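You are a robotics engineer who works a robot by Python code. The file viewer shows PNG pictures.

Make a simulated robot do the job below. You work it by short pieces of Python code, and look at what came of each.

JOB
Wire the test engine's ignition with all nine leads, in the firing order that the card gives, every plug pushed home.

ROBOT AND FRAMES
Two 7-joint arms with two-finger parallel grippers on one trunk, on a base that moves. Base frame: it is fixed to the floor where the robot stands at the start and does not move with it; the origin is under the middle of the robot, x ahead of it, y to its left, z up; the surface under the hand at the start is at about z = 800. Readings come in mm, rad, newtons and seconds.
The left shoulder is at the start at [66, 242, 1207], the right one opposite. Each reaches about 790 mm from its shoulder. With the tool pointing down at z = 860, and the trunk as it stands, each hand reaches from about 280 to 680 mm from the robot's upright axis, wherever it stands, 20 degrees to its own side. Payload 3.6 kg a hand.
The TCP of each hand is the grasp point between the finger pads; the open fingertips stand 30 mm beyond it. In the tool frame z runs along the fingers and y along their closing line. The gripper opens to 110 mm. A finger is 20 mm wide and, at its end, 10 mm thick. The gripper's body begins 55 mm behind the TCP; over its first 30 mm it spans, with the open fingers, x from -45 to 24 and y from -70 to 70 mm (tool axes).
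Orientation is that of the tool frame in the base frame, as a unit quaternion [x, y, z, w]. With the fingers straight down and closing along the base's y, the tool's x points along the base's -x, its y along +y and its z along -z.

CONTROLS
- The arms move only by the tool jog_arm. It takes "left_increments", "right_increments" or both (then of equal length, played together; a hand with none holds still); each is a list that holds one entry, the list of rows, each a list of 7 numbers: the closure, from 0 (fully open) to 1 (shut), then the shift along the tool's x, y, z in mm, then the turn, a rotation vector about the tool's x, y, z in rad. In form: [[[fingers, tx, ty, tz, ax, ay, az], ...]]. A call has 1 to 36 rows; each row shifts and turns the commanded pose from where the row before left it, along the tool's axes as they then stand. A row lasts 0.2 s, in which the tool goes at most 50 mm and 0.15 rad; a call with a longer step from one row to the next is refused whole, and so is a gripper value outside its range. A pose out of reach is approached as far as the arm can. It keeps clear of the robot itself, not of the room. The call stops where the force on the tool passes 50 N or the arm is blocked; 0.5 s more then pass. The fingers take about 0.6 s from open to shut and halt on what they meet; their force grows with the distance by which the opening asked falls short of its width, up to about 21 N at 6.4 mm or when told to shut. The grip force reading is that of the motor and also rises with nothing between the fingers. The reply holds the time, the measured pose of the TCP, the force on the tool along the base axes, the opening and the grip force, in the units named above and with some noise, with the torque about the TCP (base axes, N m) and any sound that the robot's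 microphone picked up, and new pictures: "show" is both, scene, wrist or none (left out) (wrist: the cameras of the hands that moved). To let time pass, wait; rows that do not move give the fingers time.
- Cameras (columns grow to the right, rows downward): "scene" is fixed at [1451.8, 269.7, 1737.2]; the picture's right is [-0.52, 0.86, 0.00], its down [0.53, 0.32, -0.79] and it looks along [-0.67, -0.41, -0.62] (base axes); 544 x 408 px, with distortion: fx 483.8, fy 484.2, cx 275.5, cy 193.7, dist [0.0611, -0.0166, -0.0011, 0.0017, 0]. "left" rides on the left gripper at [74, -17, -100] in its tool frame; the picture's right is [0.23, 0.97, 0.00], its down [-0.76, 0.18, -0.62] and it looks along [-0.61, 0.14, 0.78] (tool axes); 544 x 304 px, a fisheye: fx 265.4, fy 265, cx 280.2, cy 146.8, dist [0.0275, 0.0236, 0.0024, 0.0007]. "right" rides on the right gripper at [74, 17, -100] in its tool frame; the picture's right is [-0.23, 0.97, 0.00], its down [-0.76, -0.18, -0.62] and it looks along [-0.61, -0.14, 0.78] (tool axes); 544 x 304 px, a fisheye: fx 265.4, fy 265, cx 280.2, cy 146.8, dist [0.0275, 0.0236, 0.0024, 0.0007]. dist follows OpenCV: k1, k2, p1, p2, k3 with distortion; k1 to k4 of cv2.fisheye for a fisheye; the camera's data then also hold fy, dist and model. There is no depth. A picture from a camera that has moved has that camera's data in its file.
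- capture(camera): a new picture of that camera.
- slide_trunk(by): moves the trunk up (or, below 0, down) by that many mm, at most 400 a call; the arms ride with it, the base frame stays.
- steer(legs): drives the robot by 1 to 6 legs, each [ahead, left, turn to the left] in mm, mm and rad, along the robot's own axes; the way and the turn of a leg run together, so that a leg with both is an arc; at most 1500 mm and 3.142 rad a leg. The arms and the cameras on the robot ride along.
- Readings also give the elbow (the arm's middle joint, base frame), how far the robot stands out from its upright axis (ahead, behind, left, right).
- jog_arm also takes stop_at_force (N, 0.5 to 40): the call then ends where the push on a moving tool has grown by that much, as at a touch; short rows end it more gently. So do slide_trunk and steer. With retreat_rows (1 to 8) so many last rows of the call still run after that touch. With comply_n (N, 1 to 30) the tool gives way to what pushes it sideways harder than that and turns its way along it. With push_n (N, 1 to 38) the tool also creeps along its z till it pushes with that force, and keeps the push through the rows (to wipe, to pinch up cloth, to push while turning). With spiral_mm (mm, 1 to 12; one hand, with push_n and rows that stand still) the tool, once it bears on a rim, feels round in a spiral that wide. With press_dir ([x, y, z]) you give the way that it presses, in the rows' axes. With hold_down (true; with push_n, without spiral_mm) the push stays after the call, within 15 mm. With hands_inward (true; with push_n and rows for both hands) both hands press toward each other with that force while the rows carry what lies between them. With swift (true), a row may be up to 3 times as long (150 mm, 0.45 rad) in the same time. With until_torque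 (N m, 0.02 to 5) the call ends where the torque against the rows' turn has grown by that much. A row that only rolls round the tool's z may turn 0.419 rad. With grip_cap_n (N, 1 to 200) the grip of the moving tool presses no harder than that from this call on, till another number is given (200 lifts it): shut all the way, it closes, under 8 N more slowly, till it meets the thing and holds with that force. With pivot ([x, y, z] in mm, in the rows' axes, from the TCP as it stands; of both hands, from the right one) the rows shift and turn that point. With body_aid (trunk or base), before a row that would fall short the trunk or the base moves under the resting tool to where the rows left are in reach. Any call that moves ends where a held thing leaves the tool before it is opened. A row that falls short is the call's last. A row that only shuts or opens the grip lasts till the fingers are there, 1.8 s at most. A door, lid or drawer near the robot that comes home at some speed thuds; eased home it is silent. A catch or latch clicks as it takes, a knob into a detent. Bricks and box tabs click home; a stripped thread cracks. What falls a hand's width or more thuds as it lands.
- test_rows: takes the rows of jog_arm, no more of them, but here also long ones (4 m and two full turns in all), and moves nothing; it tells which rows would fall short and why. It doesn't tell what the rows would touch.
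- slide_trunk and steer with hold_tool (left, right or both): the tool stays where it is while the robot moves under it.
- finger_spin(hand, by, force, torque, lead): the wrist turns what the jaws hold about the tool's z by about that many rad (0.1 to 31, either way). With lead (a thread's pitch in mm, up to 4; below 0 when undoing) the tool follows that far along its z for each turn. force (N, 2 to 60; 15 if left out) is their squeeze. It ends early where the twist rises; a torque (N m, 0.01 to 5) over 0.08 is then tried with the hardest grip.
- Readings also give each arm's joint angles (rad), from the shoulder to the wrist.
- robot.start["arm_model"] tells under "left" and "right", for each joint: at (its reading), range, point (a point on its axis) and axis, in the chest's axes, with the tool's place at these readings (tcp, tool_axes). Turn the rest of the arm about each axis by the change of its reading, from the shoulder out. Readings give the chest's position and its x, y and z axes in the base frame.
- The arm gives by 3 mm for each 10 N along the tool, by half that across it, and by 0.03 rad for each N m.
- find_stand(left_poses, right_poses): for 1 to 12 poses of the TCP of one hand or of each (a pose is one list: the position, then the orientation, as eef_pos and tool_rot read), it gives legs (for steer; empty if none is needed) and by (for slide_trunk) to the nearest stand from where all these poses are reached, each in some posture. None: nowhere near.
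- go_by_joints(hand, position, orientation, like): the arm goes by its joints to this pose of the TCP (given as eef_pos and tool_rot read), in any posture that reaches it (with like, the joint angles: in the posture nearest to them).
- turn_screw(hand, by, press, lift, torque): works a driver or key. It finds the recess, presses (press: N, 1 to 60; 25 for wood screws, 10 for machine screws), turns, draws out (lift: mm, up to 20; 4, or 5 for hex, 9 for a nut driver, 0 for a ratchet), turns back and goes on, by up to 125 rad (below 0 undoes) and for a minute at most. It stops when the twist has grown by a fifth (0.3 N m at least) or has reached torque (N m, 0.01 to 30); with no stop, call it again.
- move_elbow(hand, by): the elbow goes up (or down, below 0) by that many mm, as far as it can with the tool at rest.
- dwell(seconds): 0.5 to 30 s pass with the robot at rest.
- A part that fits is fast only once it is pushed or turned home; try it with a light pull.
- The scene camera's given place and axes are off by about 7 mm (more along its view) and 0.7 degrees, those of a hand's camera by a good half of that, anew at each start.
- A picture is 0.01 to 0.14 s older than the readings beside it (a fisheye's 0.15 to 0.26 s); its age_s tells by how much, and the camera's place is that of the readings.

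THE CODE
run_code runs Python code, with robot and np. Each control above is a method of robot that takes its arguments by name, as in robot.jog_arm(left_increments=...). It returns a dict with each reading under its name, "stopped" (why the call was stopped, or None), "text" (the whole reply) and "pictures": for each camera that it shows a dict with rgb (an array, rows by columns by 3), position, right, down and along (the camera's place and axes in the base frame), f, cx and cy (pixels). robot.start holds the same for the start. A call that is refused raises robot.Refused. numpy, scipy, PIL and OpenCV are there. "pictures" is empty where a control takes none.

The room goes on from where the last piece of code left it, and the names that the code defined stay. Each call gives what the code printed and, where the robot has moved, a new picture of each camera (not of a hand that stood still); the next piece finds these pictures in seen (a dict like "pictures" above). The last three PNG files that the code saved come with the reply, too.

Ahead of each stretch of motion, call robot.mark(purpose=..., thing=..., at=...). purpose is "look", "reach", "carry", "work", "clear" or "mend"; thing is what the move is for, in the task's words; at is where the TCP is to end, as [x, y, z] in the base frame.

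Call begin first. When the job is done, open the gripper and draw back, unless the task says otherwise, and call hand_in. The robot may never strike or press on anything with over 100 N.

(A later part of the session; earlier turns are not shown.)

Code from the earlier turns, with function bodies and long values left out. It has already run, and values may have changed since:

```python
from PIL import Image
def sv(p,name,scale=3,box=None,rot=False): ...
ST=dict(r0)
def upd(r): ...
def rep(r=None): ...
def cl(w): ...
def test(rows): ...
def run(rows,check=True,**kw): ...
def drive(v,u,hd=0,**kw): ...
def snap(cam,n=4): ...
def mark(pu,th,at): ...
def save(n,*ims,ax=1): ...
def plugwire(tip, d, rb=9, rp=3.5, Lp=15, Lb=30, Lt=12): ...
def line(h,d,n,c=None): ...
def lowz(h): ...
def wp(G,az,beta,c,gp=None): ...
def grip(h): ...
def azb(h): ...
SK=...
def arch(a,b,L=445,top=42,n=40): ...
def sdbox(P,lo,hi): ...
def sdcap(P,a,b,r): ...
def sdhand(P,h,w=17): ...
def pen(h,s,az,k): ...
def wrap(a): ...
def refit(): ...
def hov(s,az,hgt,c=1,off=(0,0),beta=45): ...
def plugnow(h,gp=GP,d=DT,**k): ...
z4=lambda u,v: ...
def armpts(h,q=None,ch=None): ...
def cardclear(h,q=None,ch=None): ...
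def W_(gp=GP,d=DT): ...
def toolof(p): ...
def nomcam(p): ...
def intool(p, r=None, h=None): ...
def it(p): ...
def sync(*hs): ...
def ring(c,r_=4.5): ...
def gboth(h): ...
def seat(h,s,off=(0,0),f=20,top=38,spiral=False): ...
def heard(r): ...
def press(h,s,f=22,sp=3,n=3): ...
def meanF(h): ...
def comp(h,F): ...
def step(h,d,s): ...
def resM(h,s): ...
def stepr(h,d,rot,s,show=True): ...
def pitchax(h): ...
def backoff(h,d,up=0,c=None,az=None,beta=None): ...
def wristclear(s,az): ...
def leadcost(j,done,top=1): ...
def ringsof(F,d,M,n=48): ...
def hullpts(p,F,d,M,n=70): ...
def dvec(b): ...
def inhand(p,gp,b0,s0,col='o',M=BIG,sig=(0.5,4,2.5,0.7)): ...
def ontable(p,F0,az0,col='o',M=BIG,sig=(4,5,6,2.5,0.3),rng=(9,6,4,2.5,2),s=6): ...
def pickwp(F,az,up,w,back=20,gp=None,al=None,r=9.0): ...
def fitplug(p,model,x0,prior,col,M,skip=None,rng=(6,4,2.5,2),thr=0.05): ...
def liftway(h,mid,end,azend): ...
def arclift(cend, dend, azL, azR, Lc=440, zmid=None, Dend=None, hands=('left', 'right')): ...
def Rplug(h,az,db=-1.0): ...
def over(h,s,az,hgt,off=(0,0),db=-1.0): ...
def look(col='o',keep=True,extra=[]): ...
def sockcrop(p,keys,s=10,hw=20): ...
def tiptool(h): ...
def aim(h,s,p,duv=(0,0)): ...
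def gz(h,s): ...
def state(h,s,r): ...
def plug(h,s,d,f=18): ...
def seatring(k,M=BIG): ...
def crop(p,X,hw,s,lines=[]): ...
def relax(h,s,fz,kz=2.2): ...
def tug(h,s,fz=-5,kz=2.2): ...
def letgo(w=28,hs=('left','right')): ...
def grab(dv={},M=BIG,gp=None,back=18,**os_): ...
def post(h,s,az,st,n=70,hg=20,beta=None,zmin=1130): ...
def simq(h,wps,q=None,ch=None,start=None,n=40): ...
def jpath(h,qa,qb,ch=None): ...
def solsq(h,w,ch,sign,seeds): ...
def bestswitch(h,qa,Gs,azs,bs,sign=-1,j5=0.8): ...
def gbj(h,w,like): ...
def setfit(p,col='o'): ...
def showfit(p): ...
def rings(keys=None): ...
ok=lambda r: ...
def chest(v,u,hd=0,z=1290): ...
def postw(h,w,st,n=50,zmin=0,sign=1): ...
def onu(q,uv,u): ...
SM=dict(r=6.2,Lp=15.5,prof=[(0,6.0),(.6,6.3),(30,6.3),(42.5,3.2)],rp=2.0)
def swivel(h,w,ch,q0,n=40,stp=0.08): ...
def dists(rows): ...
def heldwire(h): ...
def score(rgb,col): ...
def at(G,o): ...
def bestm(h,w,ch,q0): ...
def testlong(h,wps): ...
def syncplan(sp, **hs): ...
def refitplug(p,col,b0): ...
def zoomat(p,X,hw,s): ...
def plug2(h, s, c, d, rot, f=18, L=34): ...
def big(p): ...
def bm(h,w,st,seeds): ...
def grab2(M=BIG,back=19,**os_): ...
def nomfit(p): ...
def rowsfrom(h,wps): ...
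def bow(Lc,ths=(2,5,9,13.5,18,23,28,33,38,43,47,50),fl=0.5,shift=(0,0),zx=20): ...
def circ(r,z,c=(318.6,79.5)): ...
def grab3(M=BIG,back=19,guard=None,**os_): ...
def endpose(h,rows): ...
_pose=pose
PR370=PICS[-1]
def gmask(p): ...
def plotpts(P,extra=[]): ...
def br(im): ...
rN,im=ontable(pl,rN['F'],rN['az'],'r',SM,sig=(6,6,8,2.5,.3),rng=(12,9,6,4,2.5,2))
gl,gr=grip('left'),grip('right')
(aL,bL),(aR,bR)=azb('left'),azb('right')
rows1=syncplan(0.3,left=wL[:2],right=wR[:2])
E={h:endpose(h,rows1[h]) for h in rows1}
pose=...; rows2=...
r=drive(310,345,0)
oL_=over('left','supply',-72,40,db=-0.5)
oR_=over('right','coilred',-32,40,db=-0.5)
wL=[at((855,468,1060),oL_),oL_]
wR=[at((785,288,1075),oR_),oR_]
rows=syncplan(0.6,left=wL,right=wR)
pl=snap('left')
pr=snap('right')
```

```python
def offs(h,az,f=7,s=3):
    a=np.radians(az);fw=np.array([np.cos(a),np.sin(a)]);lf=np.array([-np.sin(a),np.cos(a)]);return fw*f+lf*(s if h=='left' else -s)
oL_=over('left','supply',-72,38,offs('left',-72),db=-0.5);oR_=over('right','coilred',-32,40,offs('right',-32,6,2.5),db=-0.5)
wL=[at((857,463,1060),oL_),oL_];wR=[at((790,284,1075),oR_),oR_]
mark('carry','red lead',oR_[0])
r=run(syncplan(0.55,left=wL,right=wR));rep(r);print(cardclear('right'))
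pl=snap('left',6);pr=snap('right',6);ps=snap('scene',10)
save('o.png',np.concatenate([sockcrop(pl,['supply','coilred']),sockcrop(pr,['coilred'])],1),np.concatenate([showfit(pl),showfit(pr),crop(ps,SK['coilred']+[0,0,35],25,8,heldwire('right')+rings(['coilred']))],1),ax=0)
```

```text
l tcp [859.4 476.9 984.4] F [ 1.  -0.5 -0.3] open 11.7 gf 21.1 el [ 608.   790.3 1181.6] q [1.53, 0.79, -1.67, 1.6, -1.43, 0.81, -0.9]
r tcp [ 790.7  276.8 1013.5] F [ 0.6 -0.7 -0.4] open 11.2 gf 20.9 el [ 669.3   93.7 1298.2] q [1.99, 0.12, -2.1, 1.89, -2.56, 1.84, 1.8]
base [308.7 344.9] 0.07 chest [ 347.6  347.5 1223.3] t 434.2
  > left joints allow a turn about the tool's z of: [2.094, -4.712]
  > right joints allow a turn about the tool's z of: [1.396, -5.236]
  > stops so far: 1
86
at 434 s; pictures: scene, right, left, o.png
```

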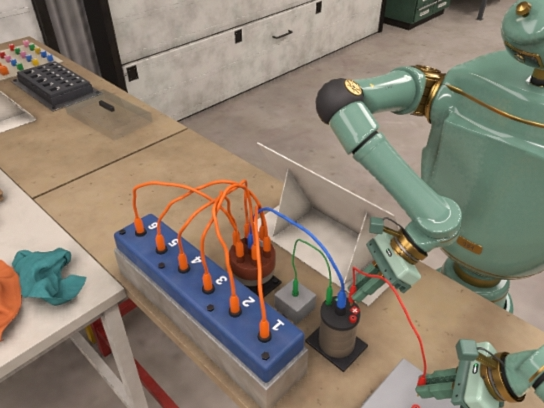

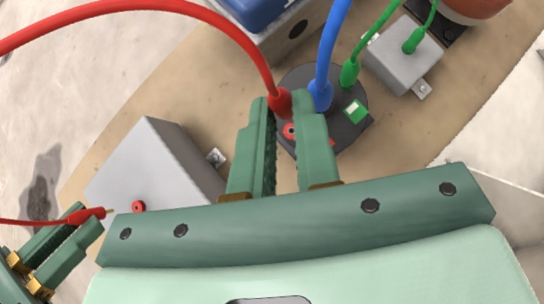

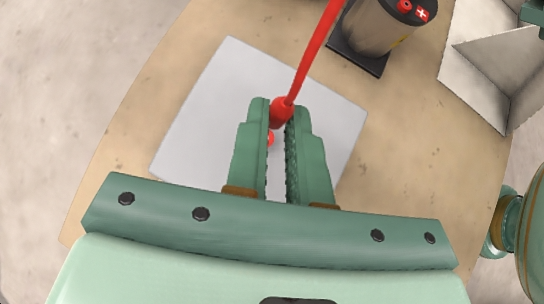

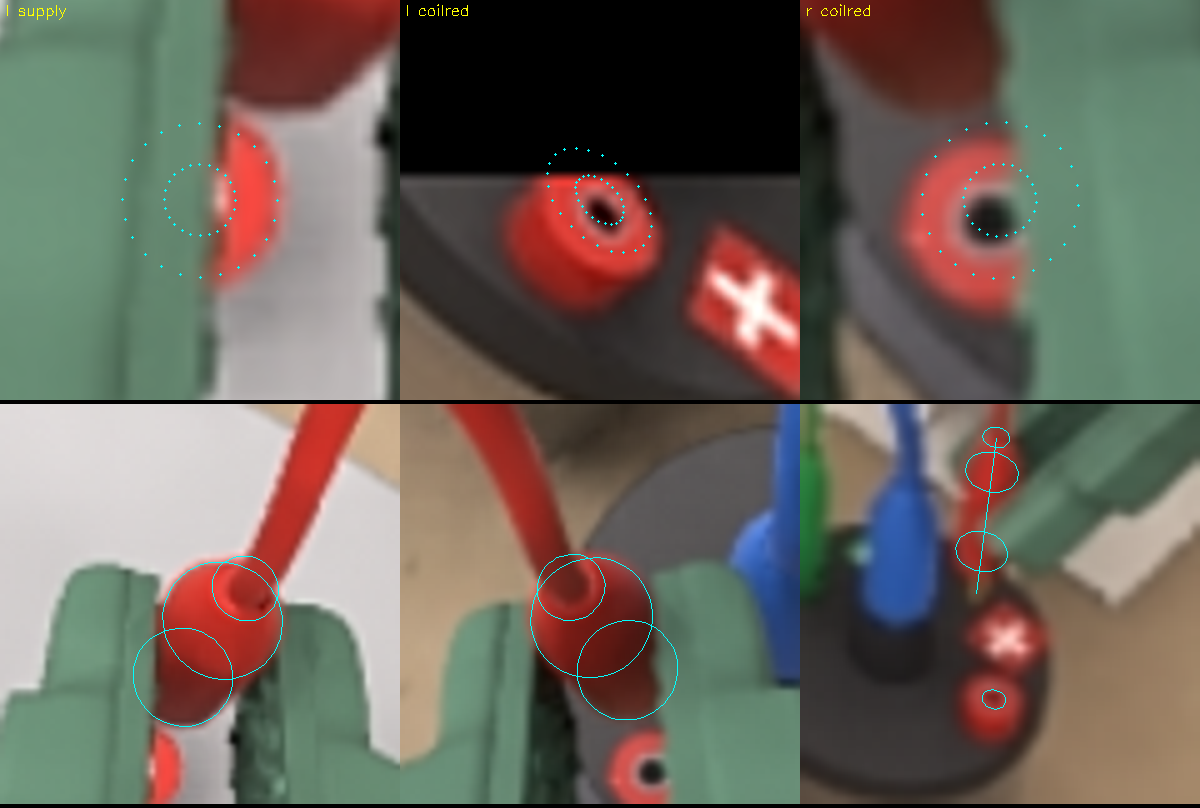

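```python
dR=aim('right','coilred',pr,(-1.1,1.8)); dL=aim('left','supply',pl,(-1.1,0.0))
print(dR,dL)
```

```text
right coilred seen off [-0.5  1.7  0. ] aim [ -3.4   6.8 -38.4] axis lean deg [-0.4  0.3]
left supply seen off [0.8 0.4 0. ] aim [ -2.2   4.8 -37.5] axis lean deg [-0.1  0.4]
[ -3.4   6.8 -38.4] [ -2.2   4.8 -37.5]
at 434 s; pictures: none, as the robot has not moved
```

```python
r=plug('right','coilred',dR+[0,0,2.5])
if ok(r): tug('right','coilred',-4)
```

```text
right coilred proud 1.7 G off [-0.1  0.2] F [-1.9 -1.   4.4] resM [0.02, -0.04, 0.04] ['heard: snap', "stopped in row 16 (right hand): the force on the tool changed by as much as was asked; the commanded pose now lies on the row's line, as far along as the tool got"]
right coilred proud 3.3 G off [1.2 0.5] F [ 0.2  0.7 -6.8] resM [0.03, -0.01, -0.0] []
at 440 s; pictures: scene, right
```

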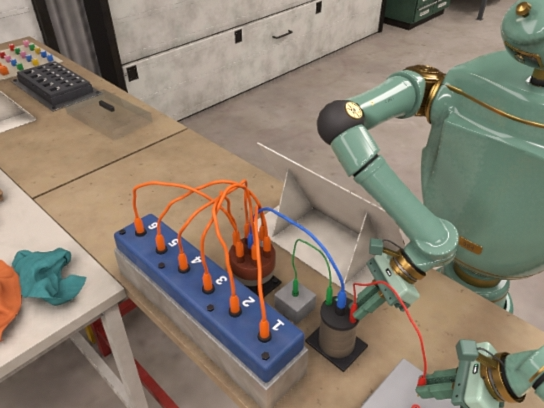

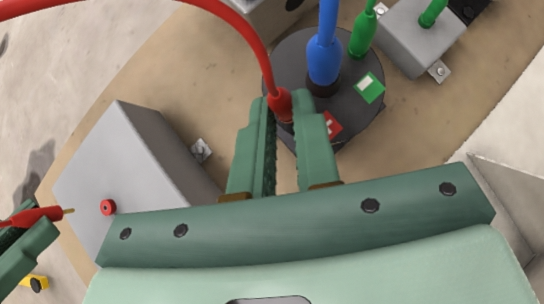

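```python
r=plug('left','supply',dL+[0,0,4])
if ok(r): tug('left','supply',-4)
```

```text
left supply proud -2.6 G off [ 2.6 -2.2] F [-0.2 -2.4 11.9] resM [0.01, -0.07, 0.04] ['heard: snap']
left supply proud -2.1 G off [ 3.2 -2.3] F [ 1.7 -1.4 -2. ] resM [-0.08, 0.04, -0.04] []
left supply proud -2.4 G off [ 3.4 -1.5] F [ 0.8 -1.7 -3.1] resM [0.02, 0.0, 0.0] []
at 446 s; pictures: scene, left
```

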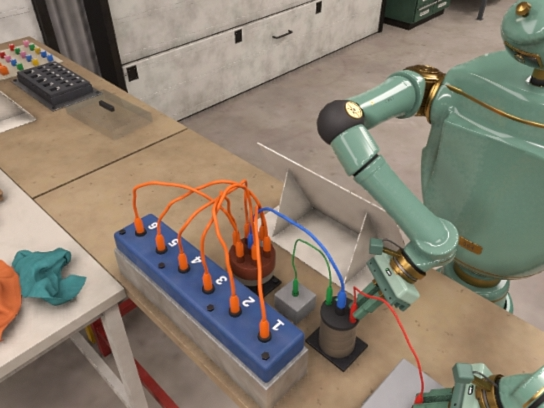

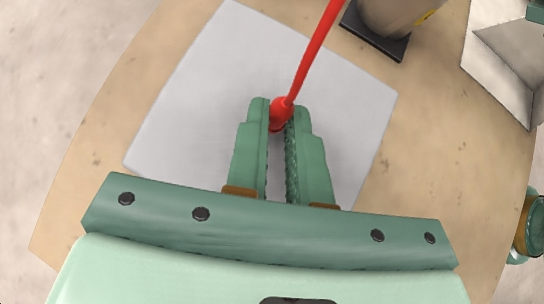

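```python
print(SM)
pr2=snap('right',6); pl2=snap('left',6); ps=snap('scene',8)
print(meanF('left'),meanF('right'))
```

```text
{'r': 6.2, 'Lp': 15.5, 'prof': [(0, 6.0), (0.6, 6.3), (30, 6.3), (42.5, 3.2)], 'rp': 2.0}
[ 0.8 -1.7 -3.1] [-1.   1.5 -6. ]
at 446 s; pictures: none, as the robot has not moved
```

```python
a=crop(pr2,SK['supply']+[0,0,15],40,7,seatring('supply',SM))
b=crop(ps,SK['supply']+[0,0,20],24,11,seatring('supply',SM))
c=crop(ps,SK['coilred']+[0,0,20],24,11,seatring('coilred',SM))
save('a.png',np.array(a),np.array(b),np.array(c))
sv(pr2,'b.png',2.5)
sv(pl2,'c.png',6,(220,60,350,180))
```

```text
at 446 s; pictures: a.png, b.png, c.png
```

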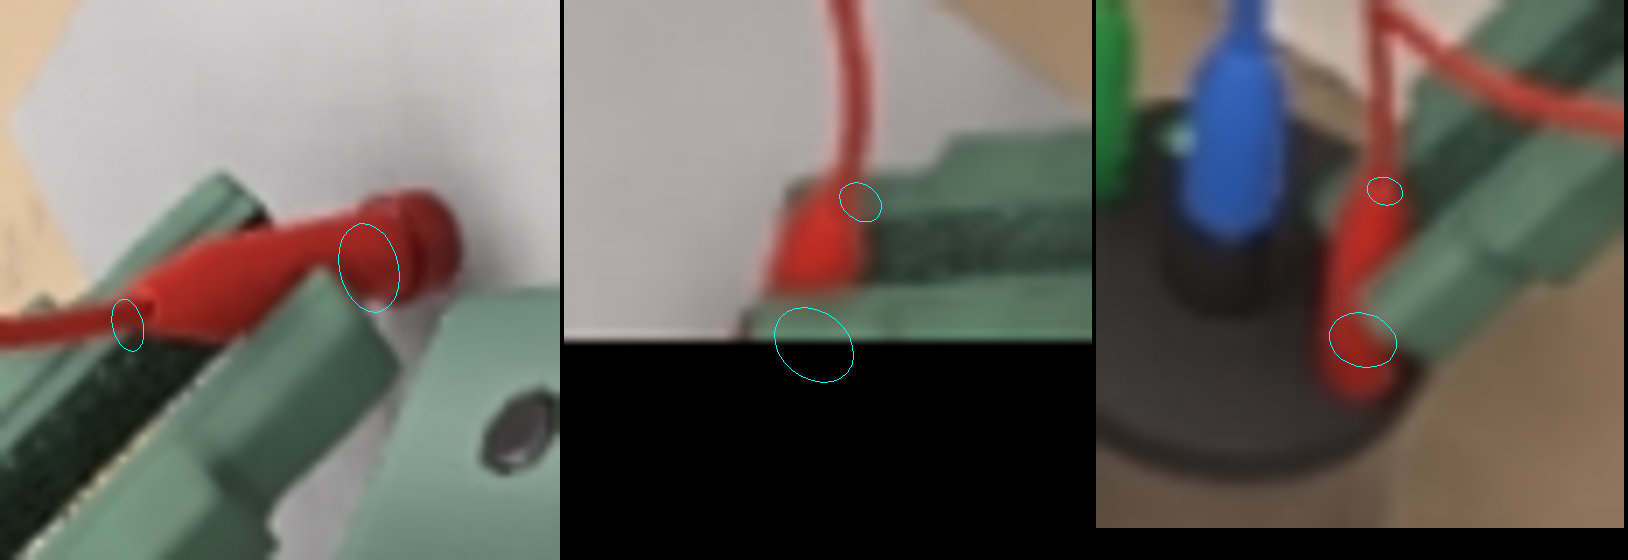

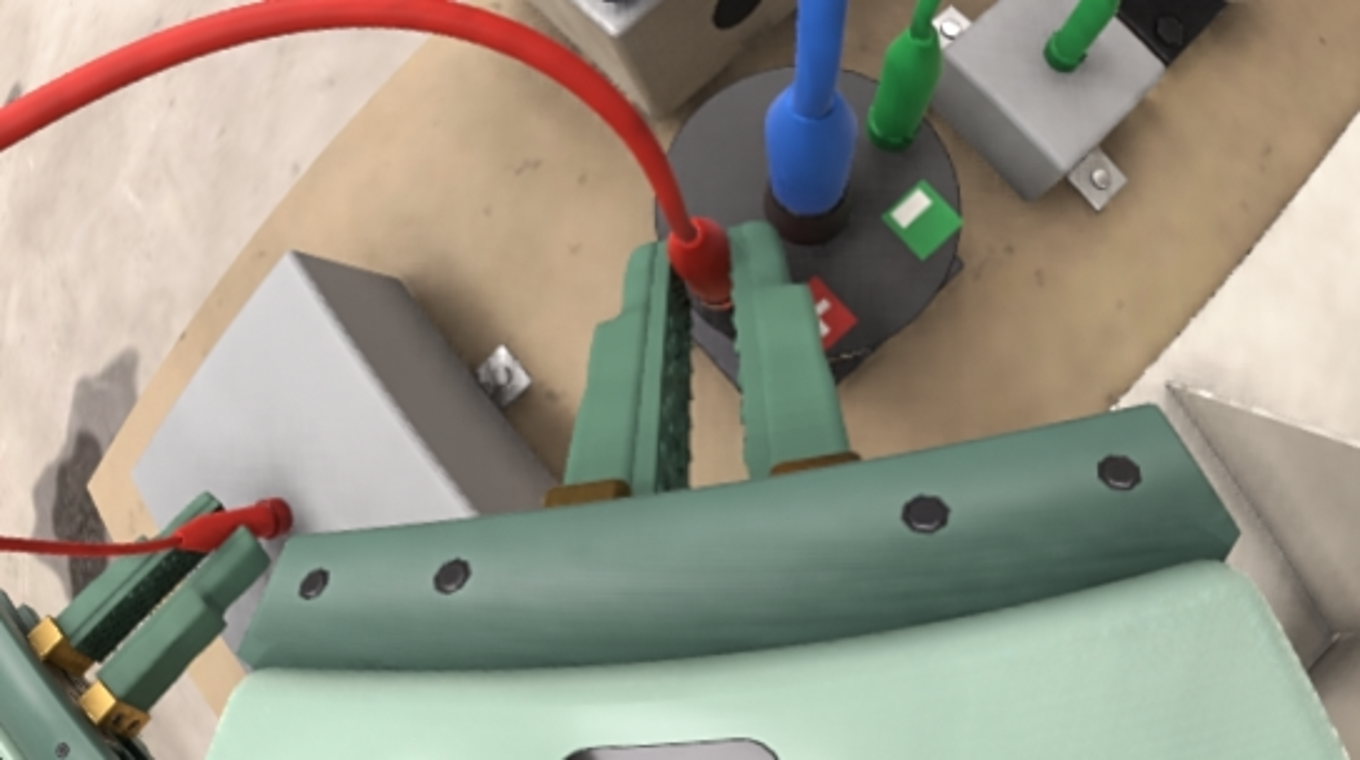

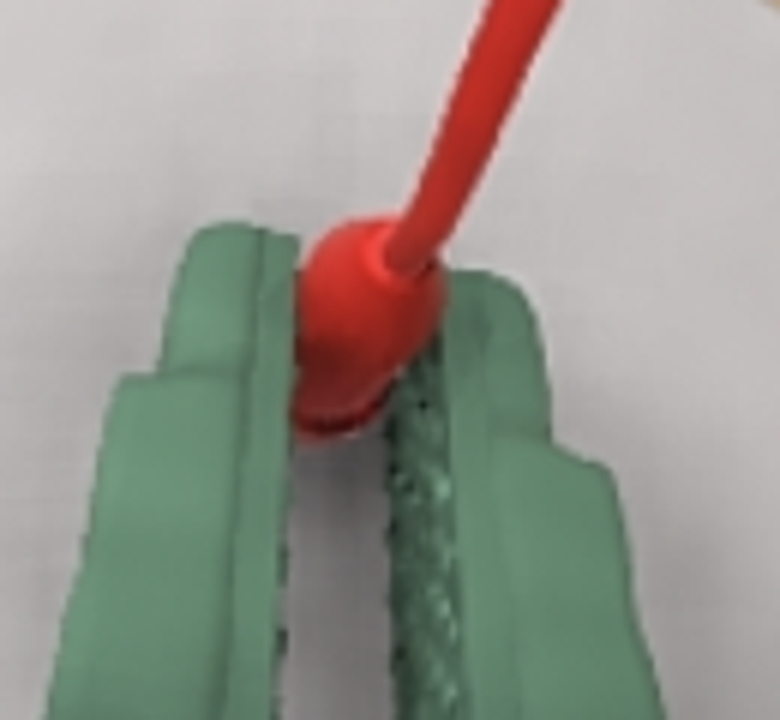

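```python
print({k:np.round(SK[k],0) for k in ('coilred','supply','coilc','coilgreen')})
for h in ('left','right'): print(h,grip(h),azb(h),ST[h+'_opening'],pose(h)[0])
```

```text
{'coilred': array([803., 272., 921.]), 'supply': array([861., 462., 894.]), 'coilc': array([804., 240., 934.]), 'coilgreen': array([803., 208., 921.])}
left [864.4 460.5 913.9] (np.float64(-72.04604945851392), np.float64(44.99941862007611)) 11.7 [943.5 277.9 927.8]
right [804.6 272.4 946.5] (np.float64(-31.933146389048115), np.float64(41.278405518469405)) 11.2 [830.1 100.8 961.8]
at 446 s; pictures: none, as the robot has not moved
```

```python
wl=wp([825,560,1100],-60,48,cl(60)); wr=wp([715,320,1110],-28,45,cl(60))
mark('clear','red lead',wr[0])
letgo(22)
rows=syncplan(1.0,left=[backoff('left',26,6),wp([845,515,985],-72,45,cl(34)),wl],right=[backoff('right',26,6),wp([755,303,1010],-32,41,cl(34)),wr])
print(len(rows['left']),test(rows))
```

```text
open [21.3, 22.5] ['stops so far: 1']
7 every row is in reach
at 447 s; pictures: scene, right, left
```

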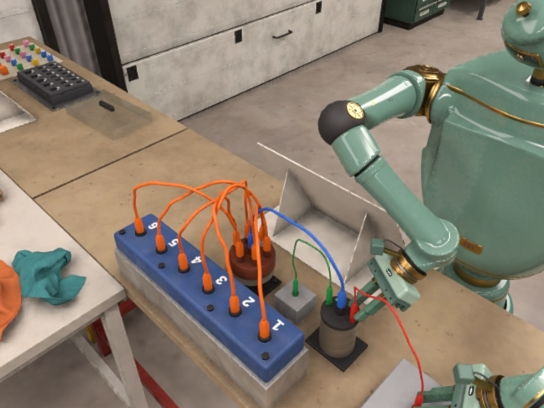

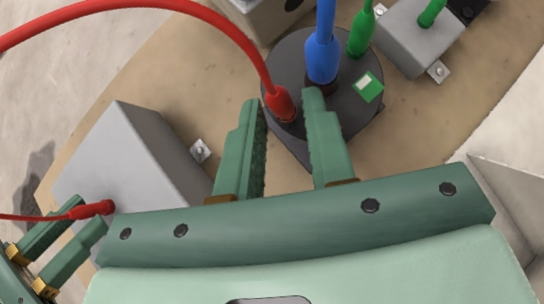

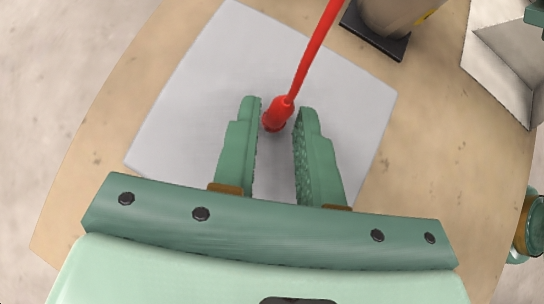

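```python
r=run(rows,False); rep(r); print(cardclear('right'),cardclear('left'))
ps=snap('scene',10); pr3=snap('right',6); pl3=snap('left',6)
sv(ps,'a.png',4,(100,160,470,408))
sv(pr3,'b.png',2.5); sv(pl3,'c.png',2.5)
```

```text
l tcp [ 810.2  578.9 1113.5] F [ 0.6  0.4 -0.3] open 60.4 gf 0.0 el [ 504.6  869.3 1227. ] q [1.77, 1.21, -1.6, 1.94, -1.46, 0.96, -0.7]
r tcp [ 696.3  328.4 1127.3] F [-1.  -0.1  0. ] open 60.0 gf 0.1 el [ 631.8  136.2 1381.3] q [2.26, -0.0, -1.84, 2.08, -2.37, 2.1, 1.76]
base [308.7 344.9] 0.07 chest [ 349.8  346.7 1221.2] t 449.2
  > left joints allow a turn about the tool's z of: [2.269, -3.665]
  > right joints allow a turn about the tool's z of: [1.571, -5.061]
  > stops so far: 1
164 412
at 449 s; pictures: scene, right, left, a.png, b.png, c.png
```

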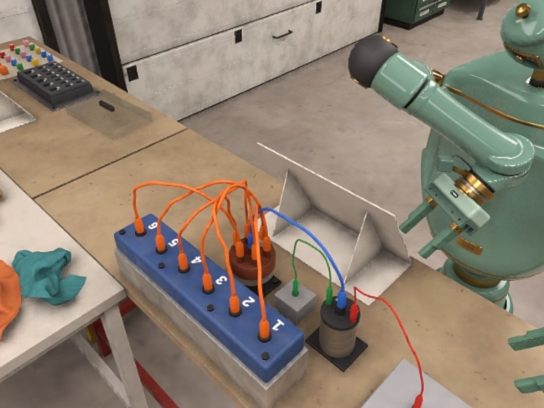

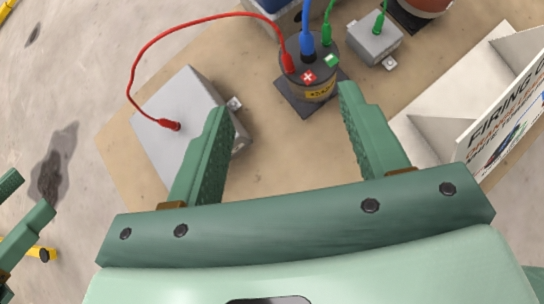

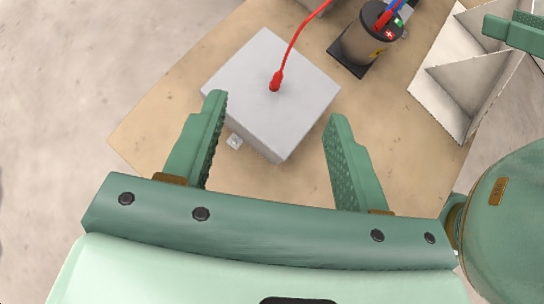

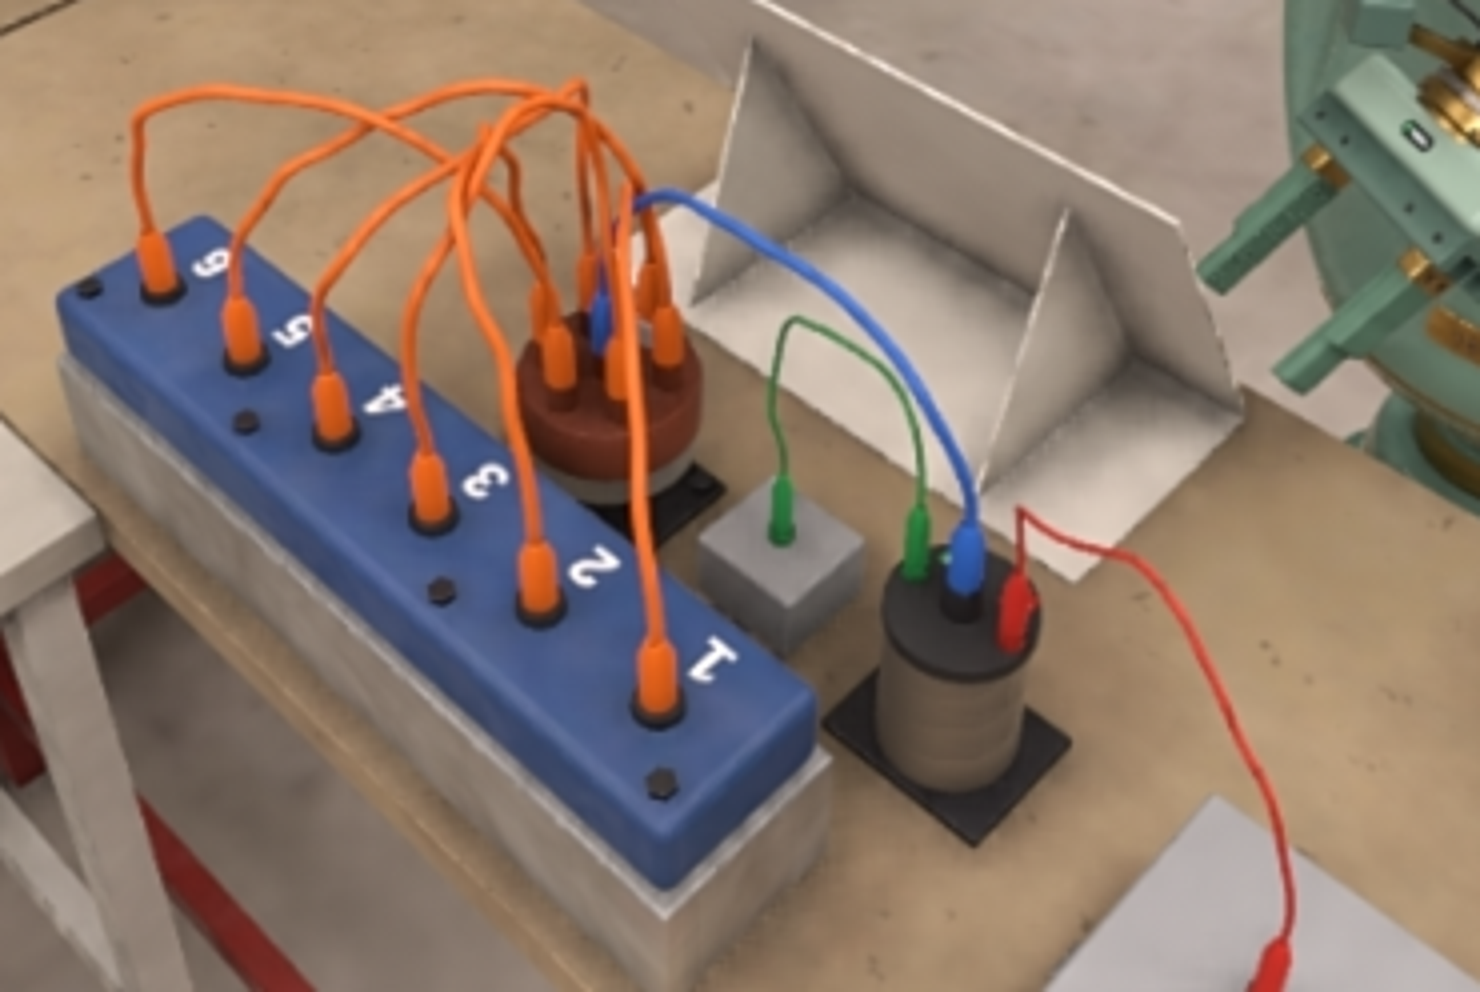

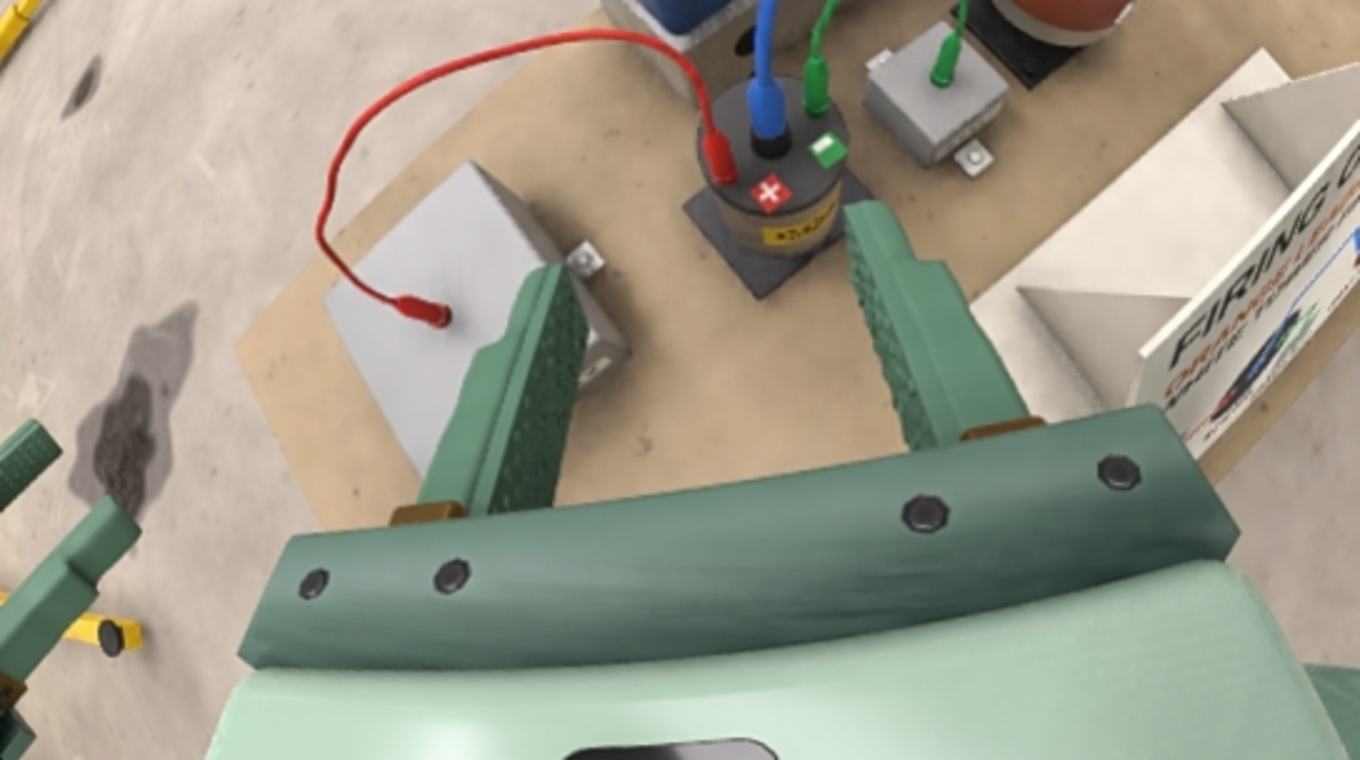

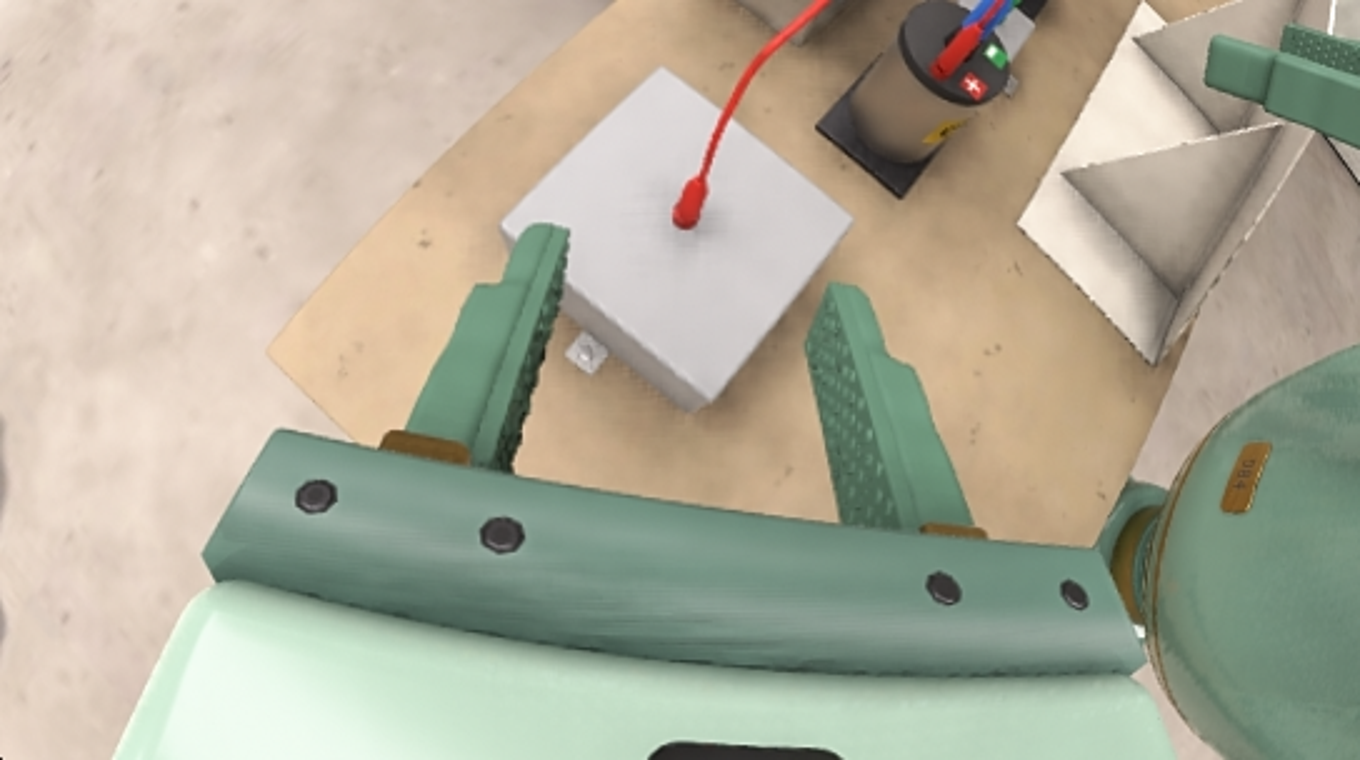

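```python
print(list(SK.keys()))
sm=('mod','coilgreen','coilred','supply')
def cc(p,k,hw=20,s=7): return np.array(crop(p,SK[k]+[0,0,20],hw,s,seatring(k,SM) if k in sm else seatring(k)))
row=lambda L: np.concatenate([np.pad(i,((0,4),(0,4),(0,0))) for i in L],1)
r1=row([cc(ps,'C%d'%i,18,7) for i in range(1,7)])
r2=row([cc(ps,'T%d'%i,18,7) for i in range(1,7)])
r3=row([cc(ps,k,18,7) for k in ('TC','coilc','mod','coilgreen','coilred')]+[cc(pr3,'supply',18,7)])
save('a.png',r1,r2,r3,ax=0)
save('b.png',row([cc(pr3,k,20,9) for k in ('coilred','coilc','coilgreen','mod')]),row([cc(pl3,'coilred',20,9),cc(pl3,'supply',20,9),cc(pr3,'supply',20,9)]),ax=0)
s0=robot.start['pictures']['scene']['rgb']
save('c.png',np.array(Image.fromarray(s0).resize((816,612),Image.BICUBIC)),np.array(Image.fromarray(ps['rgb']).resize((816,612),Image.BICUBIC)))
```

```text
['T1', 'T2', 'T3', 'T4', 'T5', 'T6', 'TC', 'C1', 'C2', 'C3', 'C6', 'coilc', 'coilgreen', 'coilred', 'mod', 'supply', 'C4', 'C5']
at 449 s; pictures: a.png, b.png, c.png
```

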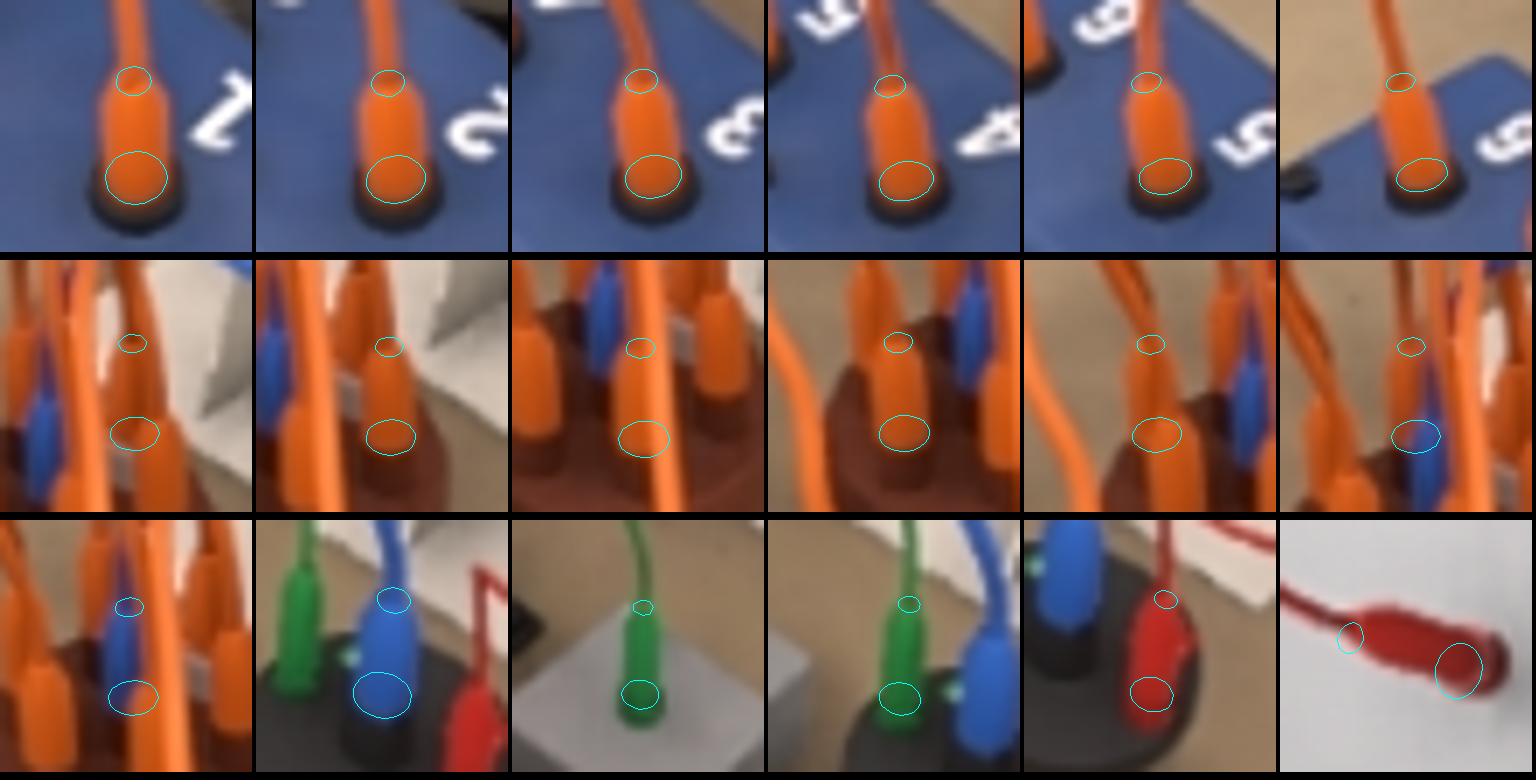

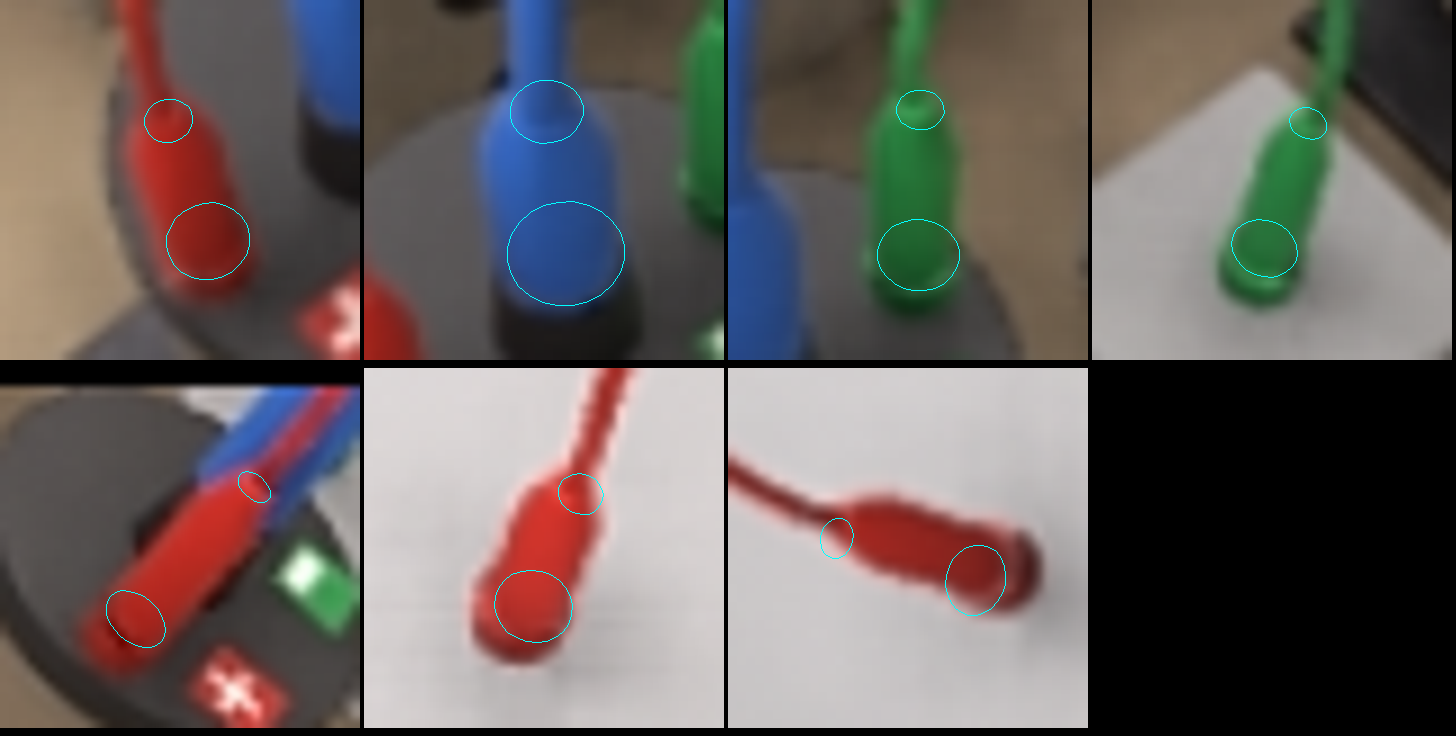

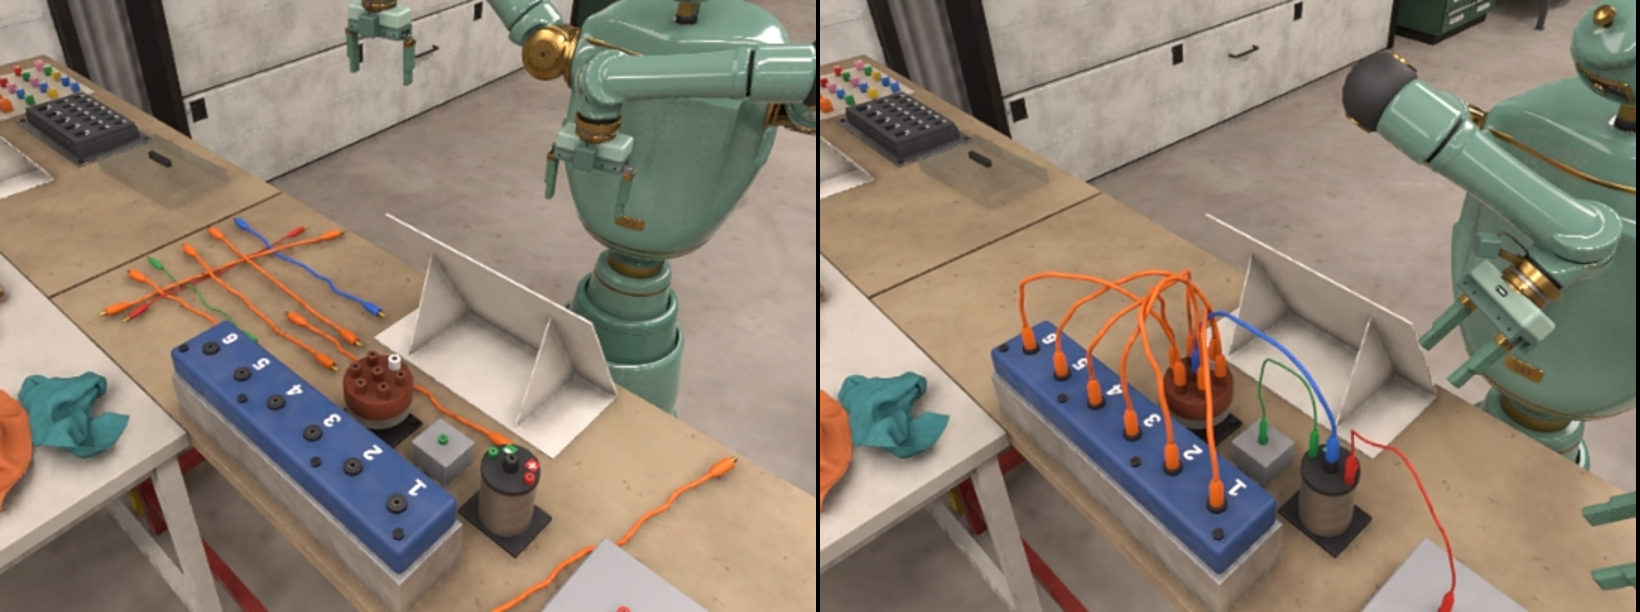

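Request:
hand_in()

```text
Handed in.
```

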